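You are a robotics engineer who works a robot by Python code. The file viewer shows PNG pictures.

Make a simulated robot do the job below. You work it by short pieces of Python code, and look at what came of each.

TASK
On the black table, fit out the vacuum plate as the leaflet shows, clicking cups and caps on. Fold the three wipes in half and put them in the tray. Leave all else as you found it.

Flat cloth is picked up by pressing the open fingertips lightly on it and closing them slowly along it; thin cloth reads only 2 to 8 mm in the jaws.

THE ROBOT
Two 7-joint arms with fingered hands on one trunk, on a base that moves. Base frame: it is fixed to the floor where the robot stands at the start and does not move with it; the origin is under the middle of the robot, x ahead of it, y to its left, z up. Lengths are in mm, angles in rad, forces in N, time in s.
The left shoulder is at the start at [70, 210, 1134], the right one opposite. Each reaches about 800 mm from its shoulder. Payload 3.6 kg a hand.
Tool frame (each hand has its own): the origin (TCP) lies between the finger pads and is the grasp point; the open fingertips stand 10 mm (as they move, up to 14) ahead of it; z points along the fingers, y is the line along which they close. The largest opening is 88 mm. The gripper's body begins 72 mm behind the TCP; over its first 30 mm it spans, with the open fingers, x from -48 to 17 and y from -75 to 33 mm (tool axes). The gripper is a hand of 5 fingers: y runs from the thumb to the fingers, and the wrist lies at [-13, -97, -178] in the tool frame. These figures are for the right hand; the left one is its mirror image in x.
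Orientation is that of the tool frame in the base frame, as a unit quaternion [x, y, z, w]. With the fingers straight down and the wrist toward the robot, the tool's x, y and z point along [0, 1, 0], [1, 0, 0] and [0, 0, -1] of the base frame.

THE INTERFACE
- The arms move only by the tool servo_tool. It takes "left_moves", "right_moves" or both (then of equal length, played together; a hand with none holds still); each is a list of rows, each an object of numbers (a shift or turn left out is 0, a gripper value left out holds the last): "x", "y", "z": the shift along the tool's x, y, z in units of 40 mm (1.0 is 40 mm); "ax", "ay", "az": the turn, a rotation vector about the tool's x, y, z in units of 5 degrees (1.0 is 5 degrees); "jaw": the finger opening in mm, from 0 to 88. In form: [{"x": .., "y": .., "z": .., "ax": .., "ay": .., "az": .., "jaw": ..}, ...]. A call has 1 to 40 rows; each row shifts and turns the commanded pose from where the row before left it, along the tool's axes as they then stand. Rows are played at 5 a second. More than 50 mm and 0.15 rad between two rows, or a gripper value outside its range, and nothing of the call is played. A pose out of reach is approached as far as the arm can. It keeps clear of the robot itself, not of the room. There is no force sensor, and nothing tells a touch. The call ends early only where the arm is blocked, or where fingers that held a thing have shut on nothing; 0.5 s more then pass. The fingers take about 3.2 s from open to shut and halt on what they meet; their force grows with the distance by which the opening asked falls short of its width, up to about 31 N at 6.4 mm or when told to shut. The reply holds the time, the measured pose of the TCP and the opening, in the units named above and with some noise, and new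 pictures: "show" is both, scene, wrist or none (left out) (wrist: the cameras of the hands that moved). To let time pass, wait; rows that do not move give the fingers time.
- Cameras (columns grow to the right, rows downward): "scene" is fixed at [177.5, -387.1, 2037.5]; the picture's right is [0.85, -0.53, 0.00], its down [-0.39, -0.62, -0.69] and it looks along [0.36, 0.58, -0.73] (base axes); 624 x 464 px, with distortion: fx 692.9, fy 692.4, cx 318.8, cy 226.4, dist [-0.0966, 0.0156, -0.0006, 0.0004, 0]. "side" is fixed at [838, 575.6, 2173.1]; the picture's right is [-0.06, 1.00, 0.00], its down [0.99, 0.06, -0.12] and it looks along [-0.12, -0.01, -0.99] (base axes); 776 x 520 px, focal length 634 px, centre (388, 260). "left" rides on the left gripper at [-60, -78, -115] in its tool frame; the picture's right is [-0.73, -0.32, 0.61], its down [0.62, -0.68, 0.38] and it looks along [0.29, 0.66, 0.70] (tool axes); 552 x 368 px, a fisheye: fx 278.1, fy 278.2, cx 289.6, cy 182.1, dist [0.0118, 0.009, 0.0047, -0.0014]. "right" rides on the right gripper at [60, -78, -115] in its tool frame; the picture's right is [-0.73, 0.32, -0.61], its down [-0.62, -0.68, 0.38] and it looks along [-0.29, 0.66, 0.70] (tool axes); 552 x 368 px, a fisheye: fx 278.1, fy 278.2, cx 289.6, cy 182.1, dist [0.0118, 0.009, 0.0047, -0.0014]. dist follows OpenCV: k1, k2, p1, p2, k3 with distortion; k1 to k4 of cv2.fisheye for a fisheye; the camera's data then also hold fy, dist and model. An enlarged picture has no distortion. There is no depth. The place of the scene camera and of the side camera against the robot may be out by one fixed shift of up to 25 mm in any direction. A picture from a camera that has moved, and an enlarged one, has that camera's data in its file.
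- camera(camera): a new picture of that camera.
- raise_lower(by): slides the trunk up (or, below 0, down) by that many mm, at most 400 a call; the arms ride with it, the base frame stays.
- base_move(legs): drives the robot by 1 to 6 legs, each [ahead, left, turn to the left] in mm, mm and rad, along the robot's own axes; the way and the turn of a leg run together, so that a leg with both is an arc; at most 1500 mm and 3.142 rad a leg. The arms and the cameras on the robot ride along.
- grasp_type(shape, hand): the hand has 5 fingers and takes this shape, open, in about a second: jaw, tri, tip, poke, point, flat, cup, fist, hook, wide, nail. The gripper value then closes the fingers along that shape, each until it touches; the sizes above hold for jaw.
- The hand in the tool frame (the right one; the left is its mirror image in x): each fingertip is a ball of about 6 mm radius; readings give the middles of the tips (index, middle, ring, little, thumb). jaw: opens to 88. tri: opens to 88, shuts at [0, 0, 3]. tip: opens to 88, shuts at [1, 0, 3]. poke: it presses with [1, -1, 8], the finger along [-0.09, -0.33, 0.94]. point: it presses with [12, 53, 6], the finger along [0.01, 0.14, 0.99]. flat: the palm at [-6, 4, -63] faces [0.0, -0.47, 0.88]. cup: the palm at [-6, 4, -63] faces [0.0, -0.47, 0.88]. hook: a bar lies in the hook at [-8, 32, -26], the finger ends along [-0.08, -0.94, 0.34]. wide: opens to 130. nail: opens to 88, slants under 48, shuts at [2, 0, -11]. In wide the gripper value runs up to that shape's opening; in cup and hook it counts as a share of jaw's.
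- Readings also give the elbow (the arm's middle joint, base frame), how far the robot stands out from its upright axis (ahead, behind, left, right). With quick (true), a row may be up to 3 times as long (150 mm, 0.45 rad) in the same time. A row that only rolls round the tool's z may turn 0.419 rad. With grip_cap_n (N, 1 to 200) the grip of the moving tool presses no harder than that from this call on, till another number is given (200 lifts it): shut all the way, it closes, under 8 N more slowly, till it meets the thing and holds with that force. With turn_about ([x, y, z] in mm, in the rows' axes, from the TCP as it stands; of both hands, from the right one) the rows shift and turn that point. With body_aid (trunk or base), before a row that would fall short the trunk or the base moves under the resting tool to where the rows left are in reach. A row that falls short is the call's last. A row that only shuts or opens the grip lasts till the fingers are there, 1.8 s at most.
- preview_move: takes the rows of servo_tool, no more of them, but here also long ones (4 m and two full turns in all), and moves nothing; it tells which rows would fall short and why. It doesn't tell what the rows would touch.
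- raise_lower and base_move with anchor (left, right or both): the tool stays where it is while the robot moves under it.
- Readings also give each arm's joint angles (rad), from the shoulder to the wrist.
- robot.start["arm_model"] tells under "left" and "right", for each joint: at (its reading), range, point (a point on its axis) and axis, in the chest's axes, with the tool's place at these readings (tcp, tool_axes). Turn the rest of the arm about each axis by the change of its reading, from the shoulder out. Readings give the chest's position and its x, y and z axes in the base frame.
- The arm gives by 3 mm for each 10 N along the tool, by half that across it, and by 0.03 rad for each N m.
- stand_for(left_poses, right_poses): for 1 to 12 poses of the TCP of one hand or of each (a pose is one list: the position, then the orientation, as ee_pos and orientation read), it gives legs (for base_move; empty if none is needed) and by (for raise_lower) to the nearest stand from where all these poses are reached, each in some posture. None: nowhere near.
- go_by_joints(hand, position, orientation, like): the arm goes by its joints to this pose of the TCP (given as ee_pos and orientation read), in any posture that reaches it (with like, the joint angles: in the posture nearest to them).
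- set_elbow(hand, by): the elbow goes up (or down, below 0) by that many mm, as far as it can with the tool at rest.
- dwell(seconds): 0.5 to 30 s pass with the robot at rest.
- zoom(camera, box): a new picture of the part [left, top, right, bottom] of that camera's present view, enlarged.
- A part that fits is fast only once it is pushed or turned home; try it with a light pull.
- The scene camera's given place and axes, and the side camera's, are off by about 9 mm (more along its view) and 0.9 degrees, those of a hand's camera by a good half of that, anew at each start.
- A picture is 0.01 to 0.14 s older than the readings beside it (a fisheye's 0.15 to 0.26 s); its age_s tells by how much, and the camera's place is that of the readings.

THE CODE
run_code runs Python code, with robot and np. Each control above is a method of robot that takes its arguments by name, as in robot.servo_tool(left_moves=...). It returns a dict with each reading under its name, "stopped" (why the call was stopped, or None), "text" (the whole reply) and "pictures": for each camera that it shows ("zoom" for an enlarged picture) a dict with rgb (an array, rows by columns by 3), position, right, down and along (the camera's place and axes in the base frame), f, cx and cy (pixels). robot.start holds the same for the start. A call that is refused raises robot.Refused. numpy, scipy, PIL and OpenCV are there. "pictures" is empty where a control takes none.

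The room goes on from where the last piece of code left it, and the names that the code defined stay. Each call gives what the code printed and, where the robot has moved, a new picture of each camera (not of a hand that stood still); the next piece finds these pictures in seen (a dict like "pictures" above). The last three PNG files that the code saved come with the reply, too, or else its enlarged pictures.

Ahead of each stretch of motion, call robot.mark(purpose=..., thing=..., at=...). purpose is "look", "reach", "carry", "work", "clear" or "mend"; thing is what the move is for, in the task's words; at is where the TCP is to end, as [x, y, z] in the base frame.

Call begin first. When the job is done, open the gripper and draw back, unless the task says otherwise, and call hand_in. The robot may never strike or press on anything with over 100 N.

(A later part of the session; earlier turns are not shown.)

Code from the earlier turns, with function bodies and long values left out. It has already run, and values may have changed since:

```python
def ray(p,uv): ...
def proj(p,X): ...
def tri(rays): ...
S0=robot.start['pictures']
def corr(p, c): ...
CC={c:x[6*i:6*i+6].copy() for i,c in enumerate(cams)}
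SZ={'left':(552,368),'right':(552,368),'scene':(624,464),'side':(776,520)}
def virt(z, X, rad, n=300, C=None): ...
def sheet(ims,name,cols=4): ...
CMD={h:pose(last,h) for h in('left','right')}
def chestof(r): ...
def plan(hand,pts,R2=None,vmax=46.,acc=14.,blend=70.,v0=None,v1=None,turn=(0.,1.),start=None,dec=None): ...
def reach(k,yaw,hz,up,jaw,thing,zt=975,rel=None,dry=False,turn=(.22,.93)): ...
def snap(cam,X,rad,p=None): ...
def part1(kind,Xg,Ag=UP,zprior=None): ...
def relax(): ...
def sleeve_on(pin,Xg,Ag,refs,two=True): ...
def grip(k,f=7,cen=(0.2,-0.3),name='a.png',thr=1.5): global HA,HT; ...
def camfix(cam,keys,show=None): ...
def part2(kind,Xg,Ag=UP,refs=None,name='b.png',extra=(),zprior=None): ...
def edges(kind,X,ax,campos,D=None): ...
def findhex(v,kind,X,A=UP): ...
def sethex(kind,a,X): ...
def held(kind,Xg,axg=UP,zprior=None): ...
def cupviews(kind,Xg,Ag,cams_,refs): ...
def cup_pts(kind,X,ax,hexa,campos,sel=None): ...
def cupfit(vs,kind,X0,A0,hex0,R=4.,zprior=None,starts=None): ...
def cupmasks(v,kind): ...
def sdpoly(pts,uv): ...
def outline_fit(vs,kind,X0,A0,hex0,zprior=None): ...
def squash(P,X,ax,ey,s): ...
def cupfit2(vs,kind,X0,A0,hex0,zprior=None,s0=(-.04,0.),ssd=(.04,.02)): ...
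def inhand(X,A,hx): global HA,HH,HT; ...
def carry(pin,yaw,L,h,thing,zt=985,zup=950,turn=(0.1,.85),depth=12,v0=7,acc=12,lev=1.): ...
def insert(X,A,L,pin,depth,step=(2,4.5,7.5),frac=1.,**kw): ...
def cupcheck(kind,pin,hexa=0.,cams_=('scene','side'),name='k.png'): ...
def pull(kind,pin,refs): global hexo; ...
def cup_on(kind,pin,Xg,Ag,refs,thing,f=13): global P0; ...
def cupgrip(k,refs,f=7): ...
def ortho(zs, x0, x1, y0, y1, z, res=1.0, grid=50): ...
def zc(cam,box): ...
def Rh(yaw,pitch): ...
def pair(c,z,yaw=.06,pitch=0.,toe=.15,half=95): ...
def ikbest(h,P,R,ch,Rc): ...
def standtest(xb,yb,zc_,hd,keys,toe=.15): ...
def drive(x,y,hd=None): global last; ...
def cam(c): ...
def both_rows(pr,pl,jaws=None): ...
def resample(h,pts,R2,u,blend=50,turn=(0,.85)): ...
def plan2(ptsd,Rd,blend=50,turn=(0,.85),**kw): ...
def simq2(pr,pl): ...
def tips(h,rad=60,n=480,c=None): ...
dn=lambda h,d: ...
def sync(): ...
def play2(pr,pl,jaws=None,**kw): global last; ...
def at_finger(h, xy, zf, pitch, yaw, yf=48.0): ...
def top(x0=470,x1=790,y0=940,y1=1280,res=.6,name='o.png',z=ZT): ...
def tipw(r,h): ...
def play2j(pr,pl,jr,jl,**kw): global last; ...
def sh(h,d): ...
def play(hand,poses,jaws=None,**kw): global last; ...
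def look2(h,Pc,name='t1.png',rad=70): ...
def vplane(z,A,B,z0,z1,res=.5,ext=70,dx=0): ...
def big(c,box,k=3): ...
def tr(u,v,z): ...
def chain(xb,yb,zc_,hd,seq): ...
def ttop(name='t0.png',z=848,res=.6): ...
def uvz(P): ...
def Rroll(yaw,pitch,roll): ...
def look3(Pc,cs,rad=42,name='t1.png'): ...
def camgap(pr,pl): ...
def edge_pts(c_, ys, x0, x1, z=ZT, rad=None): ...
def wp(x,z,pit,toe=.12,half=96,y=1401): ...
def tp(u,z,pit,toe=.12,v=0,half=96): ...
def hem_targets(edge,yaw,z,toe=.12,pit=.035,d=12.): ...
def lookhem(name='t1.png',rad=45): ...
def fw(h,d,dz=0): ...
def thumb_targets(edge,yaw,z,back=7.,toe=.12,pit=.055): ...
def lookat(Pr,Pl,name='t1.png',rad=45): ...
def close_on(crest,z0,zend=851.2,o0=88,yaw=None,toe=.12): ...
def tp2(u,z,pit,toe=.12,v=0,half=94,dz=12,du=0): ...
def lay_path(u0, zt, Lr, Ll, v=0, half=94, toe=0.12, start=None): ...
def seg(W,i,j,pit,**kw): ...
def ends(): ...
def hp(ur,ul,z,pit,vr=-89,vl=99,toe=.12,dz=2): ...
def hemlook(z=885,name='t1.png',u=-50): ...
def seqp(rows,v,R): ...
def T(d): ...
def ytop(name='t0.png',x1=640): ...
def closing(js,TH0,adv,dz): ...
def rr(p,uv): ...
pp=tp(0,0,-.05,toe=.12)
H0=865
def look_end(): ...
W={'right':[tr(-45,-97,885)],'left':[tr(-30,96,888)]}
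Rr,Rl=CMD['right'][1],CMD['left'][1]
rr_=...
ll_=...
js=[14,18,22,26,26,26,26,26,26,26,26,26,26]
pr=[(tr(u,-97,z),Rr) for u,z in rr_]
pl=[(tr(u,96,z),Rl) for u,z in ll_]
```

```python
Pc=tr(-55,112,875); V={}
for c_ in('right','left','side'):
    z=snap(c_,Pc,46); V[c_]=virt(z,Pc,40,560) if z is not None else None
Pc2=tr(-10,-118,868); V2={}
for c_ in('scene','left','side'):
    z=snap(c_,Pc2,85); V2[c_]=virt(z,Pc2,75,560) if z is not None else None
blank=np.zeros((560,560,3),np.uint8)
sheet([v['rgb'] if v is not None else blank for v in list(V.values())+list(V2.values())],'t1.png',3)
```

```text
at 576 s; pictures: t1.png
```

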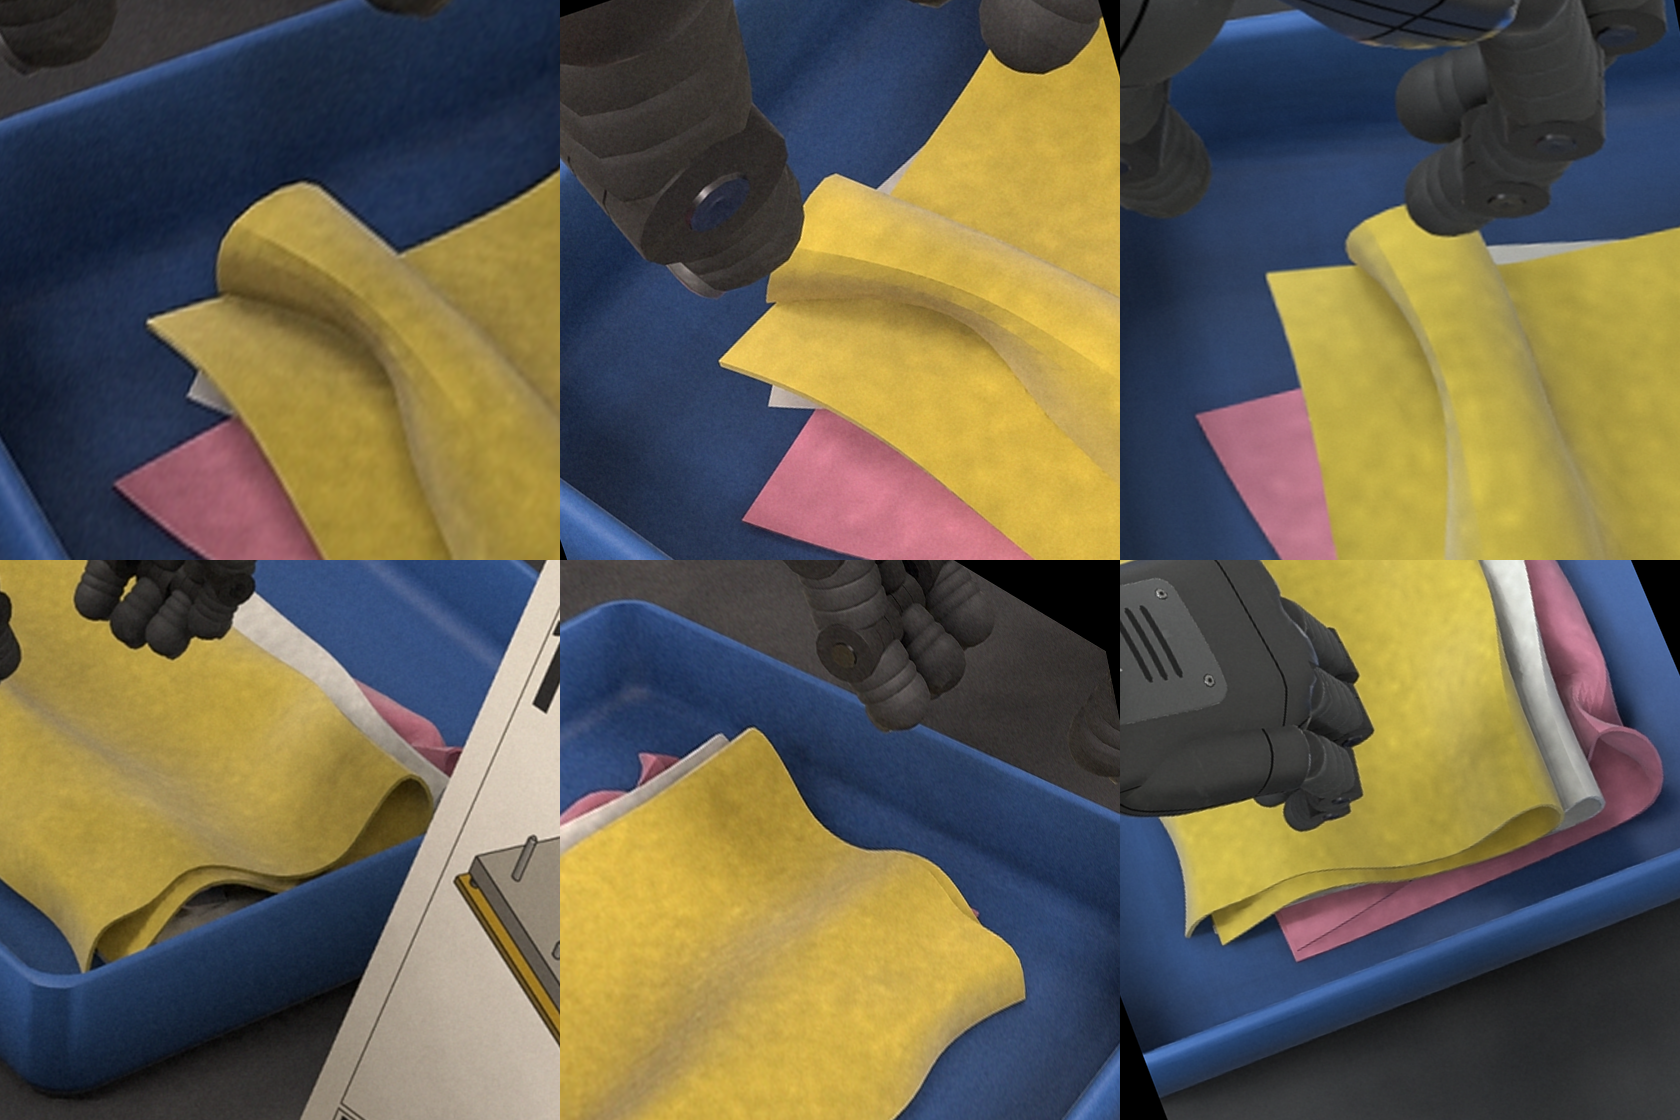

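```python
def T2(VV,d):
    X,e=tri([ray(VV[k],np.array([p],float)) for k,p in d.items()]); return uvz(X).round(1),np.round(e,1)
print('L low',T2(V,{'right':(147,321),'left':(160,362),'side':(146,273)}))
print('L top',T2(V,{'right':(219,293),'left':(206,302),'side':(233,265)}))
print('L crest',T2(V,{'right':(295,183),'left':(275,174)}))
print('R top',T2(V2,{'scene':(88,412),'left':(465,437),'side':(67,376)}))
print('R low',T2(V2,{'scene':(110,400),'side':(103,384)}))
print('R loop',T2(V2,{'scene':(413,214),'left':(192,168),'side':(422,243)}))
```

```text
L low (array([-72.9, 120. , 868. ]), array([0.3, 0.3, 0.3]))
L top (array([-60.4, 120.8, 866.2]), array([0.3, 0.8, 1. ]))
L crest (array([-48.3, 118.1, 886.8]), array([1., 1.]))
R top (array([ -71.1, -116.7,  849.5]), array([0.3, 0.3, 0.3]))
R low (array([ -64.9, -122. ,  853.4]), array([2.1, 2.1]))
R loop (array([  27.7, -127. ,  881.1]), array([1.3, 1.4, 0.5]))
at 576 s; pictures: none, as the robot has not moved
```

```python
B={'right':(np.array([725.,1045.,1020.]),Rh(.2,.2)),'left':(np.array([710.,1270.,1020.]),Rh(-.06,.2))}
pr,pl=plan2({h:[B[h][0]] for h in B},{h:B[h][1] for h in B},vmax=22,acc=7)
print(len(pr)); simq2(pr,pl); print(camgap(pr,pl))
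robot.mark(purpose='clear',thing='yellow wipe',at=[725.,1045.,1020.])
r=play2(pr,pl,[88]*len(pr))
ims=[]
for c in('side','scene'):
    uv=proj(corr(S0[c],CC[c]),[[x,y,860] for x in(820,1100) for y in(900,1260)]); lo=np.maximum(uv.min(0),0); hi=np.minimum(uv.max(0),SZ[c]); zz=zc(c,[*lo,*hi]); ims.append(ortho([zz],820,1100,900,1260,860,.4))
sheet(ims,'t0.png')
z1=robot.zoom(camera='scene',box=[175,105,295,225])['pictures']['zoom']['rgb']; z2=robot.zoom(camera='scene',box=[275,60,465,270])['pictures']['zoom']['rgb']
z3=robot.zoom(camera='side',box=[400,205,560,305])['pictures']['zoom']['rgb']; z4=robot.zoom(camera='side',box=[250,315,420,390])['pictures']['zoom']['rgb']
sheet([z1,z2,z3,z4],'t1.png',2)
```

```text
13
right hand would fall short: row 12, 13 (row 12: joint 4 at its end (1 is at the shoulder); short by 12.0 mm and 0.0 rad; the last pose is in reach with the trunk moved by -100.0 mm; with body_aid the robot looks for a place from which the rows are in reach)
worst miss 10.0 least margin 0.0 least wrist bend 0.85 end [ 2.16  0.89 -2.22  2.51 -2.38  1.16 -1.42]
worst miss 0.0 least margin 0.01 least wrist bend 1.06 end [ 2.26  0.56 -2.3   2.51  0.76 -1.16  2.07]
[92, 94, 98, 102, 106, 111, 115, 119, 123, 127, 129, 131, 132]
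t=579.9 right at [ 739.6 1041.2 1014.4] off [14.6 -3.8 -5.6] turn off deg [-0.36  0.    0.25] grip 82.9 stopped None
t=579.9 left at [ 713.5 1268.2 1018.6] off [ 3.5 -1.8 -1.4] turn off deg [-0.15 -0.23  0.  ] grip 87.3 stopped None
at 580 s; pictures: scene, right, left, side, t0.png, t1.png
```

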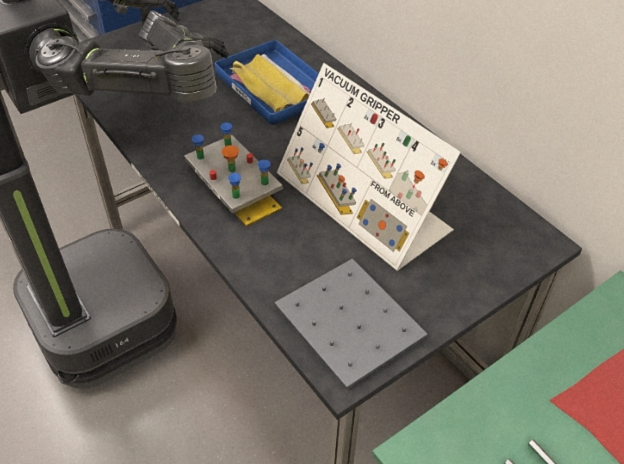

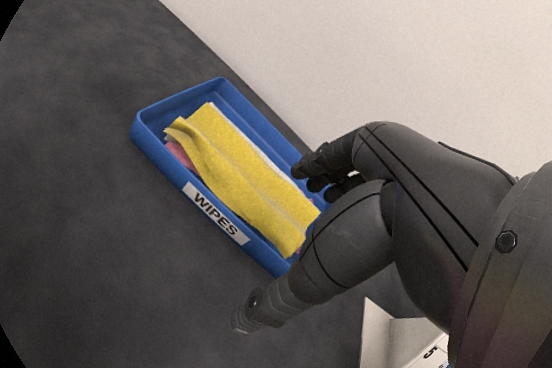

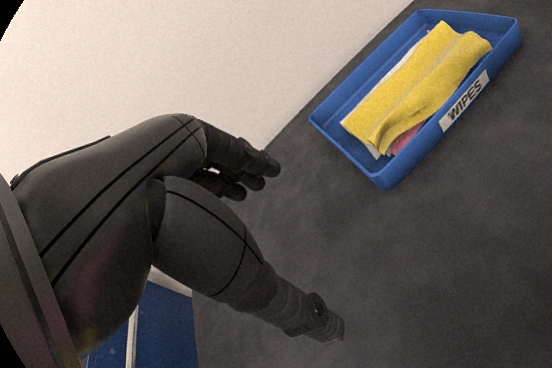

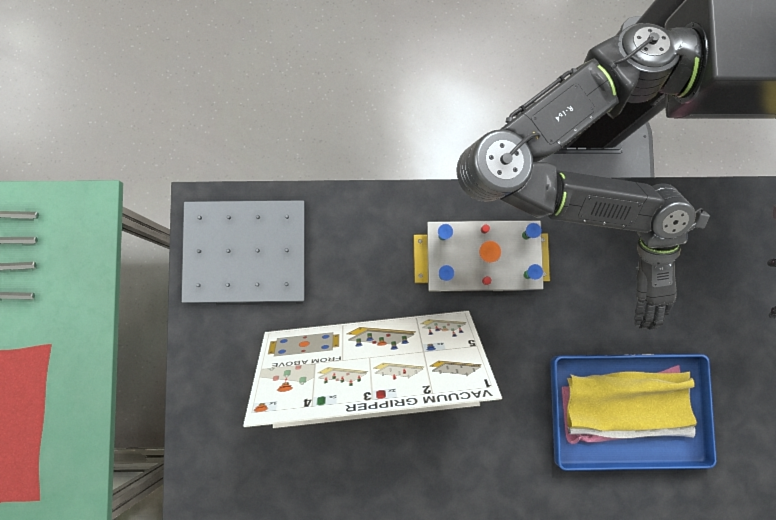

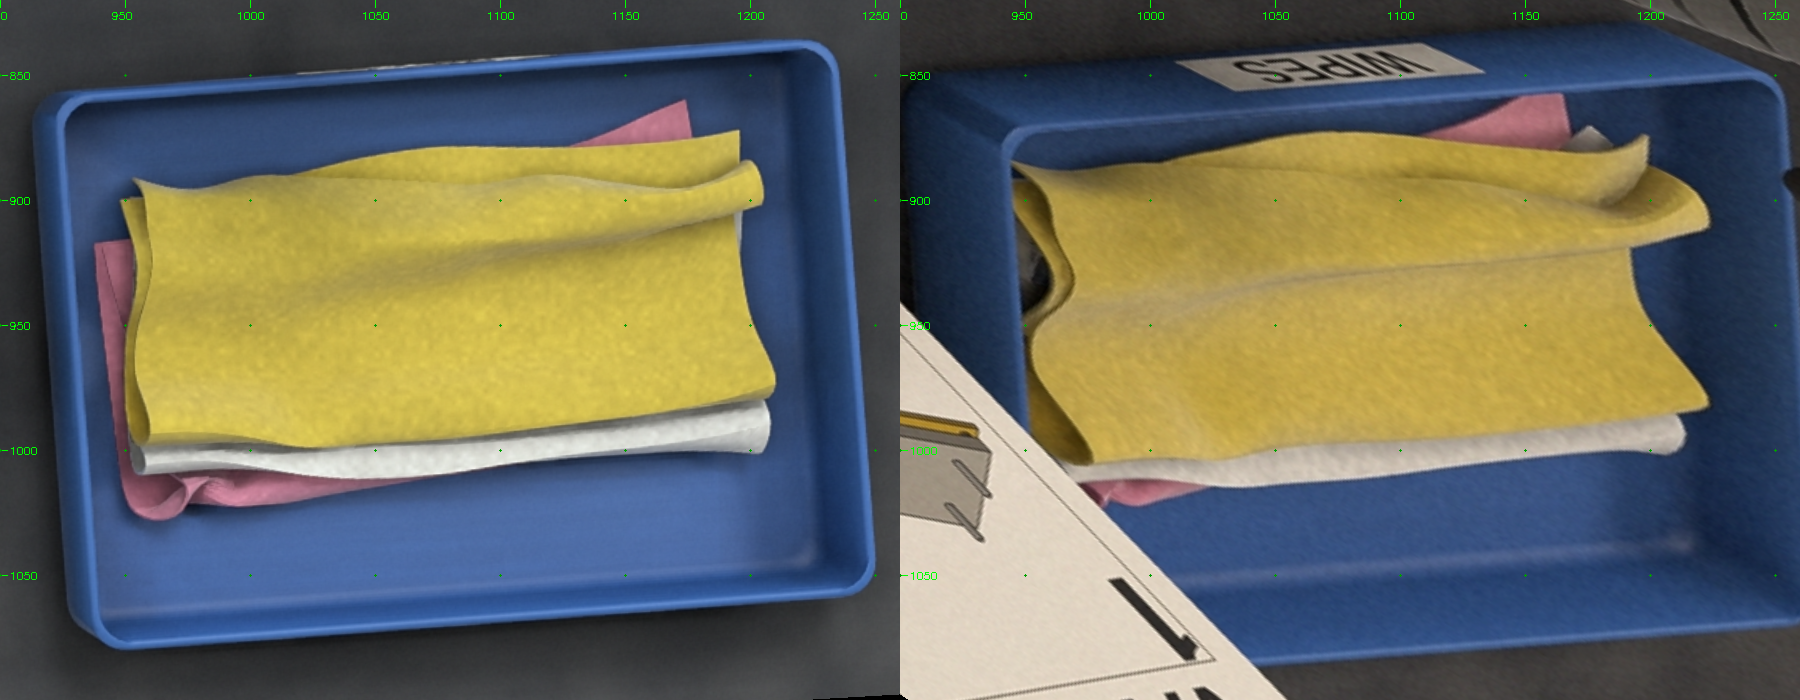

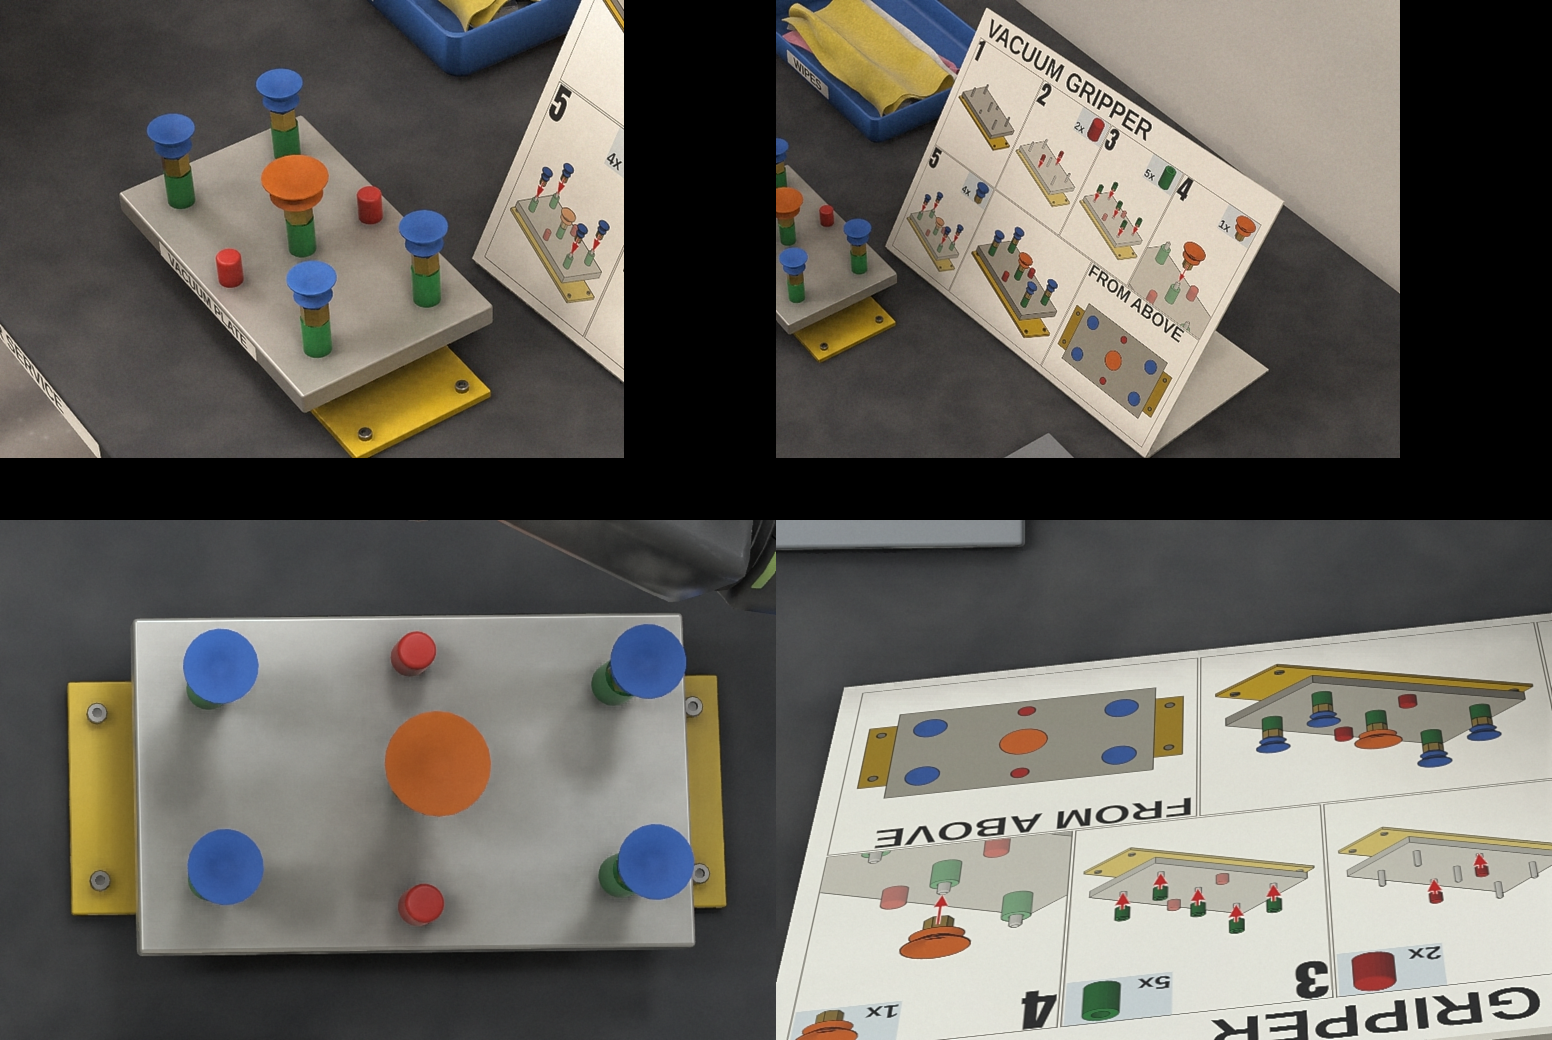

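```python
a,b=S0['side']['rgb'],robot.camera(camera='side')['pictures']['side']['rgb']
c,d=S0['scene']['rgb'],robot.camera(camera='scene')['pictures']['scene']['rgb']
df=lambda p,q: np.clip(np.abs(p.astype(int)-q.astype(int))*2,0,255).astype(np.uint8)
sheet([a,df(a,b),c,df(c,d)],'t0.png',2)
```

```text
at 580 s; pictures: t0.png
```

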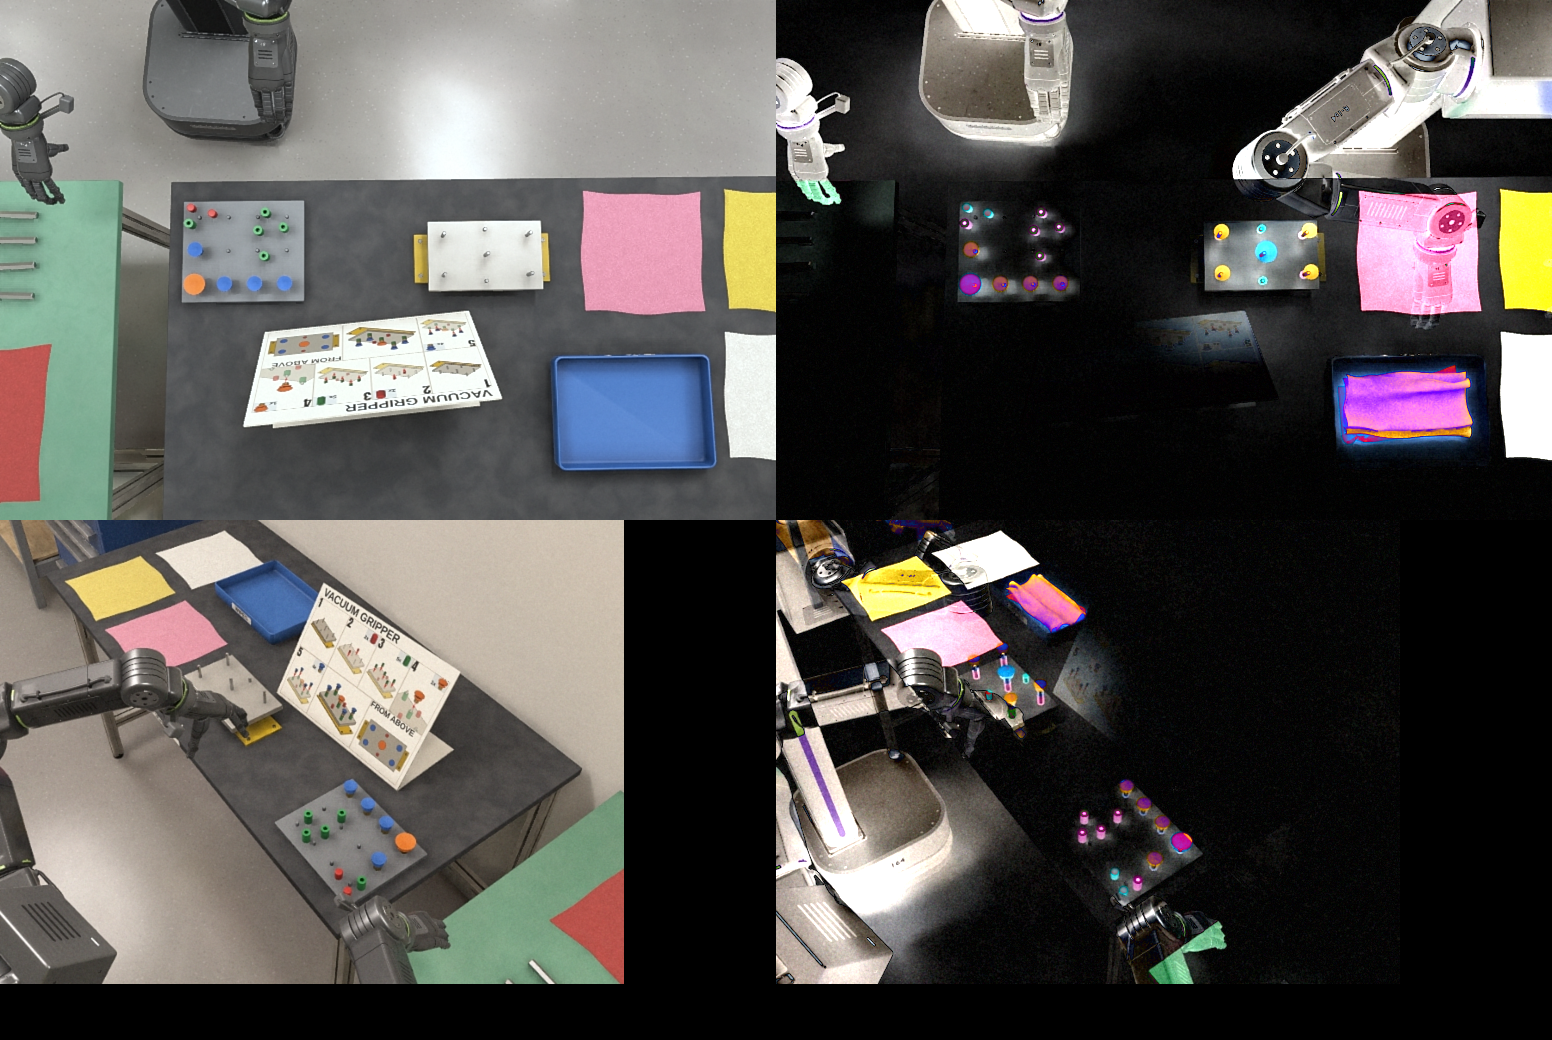

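Request:
hand_in()

```text
Handed in.
```

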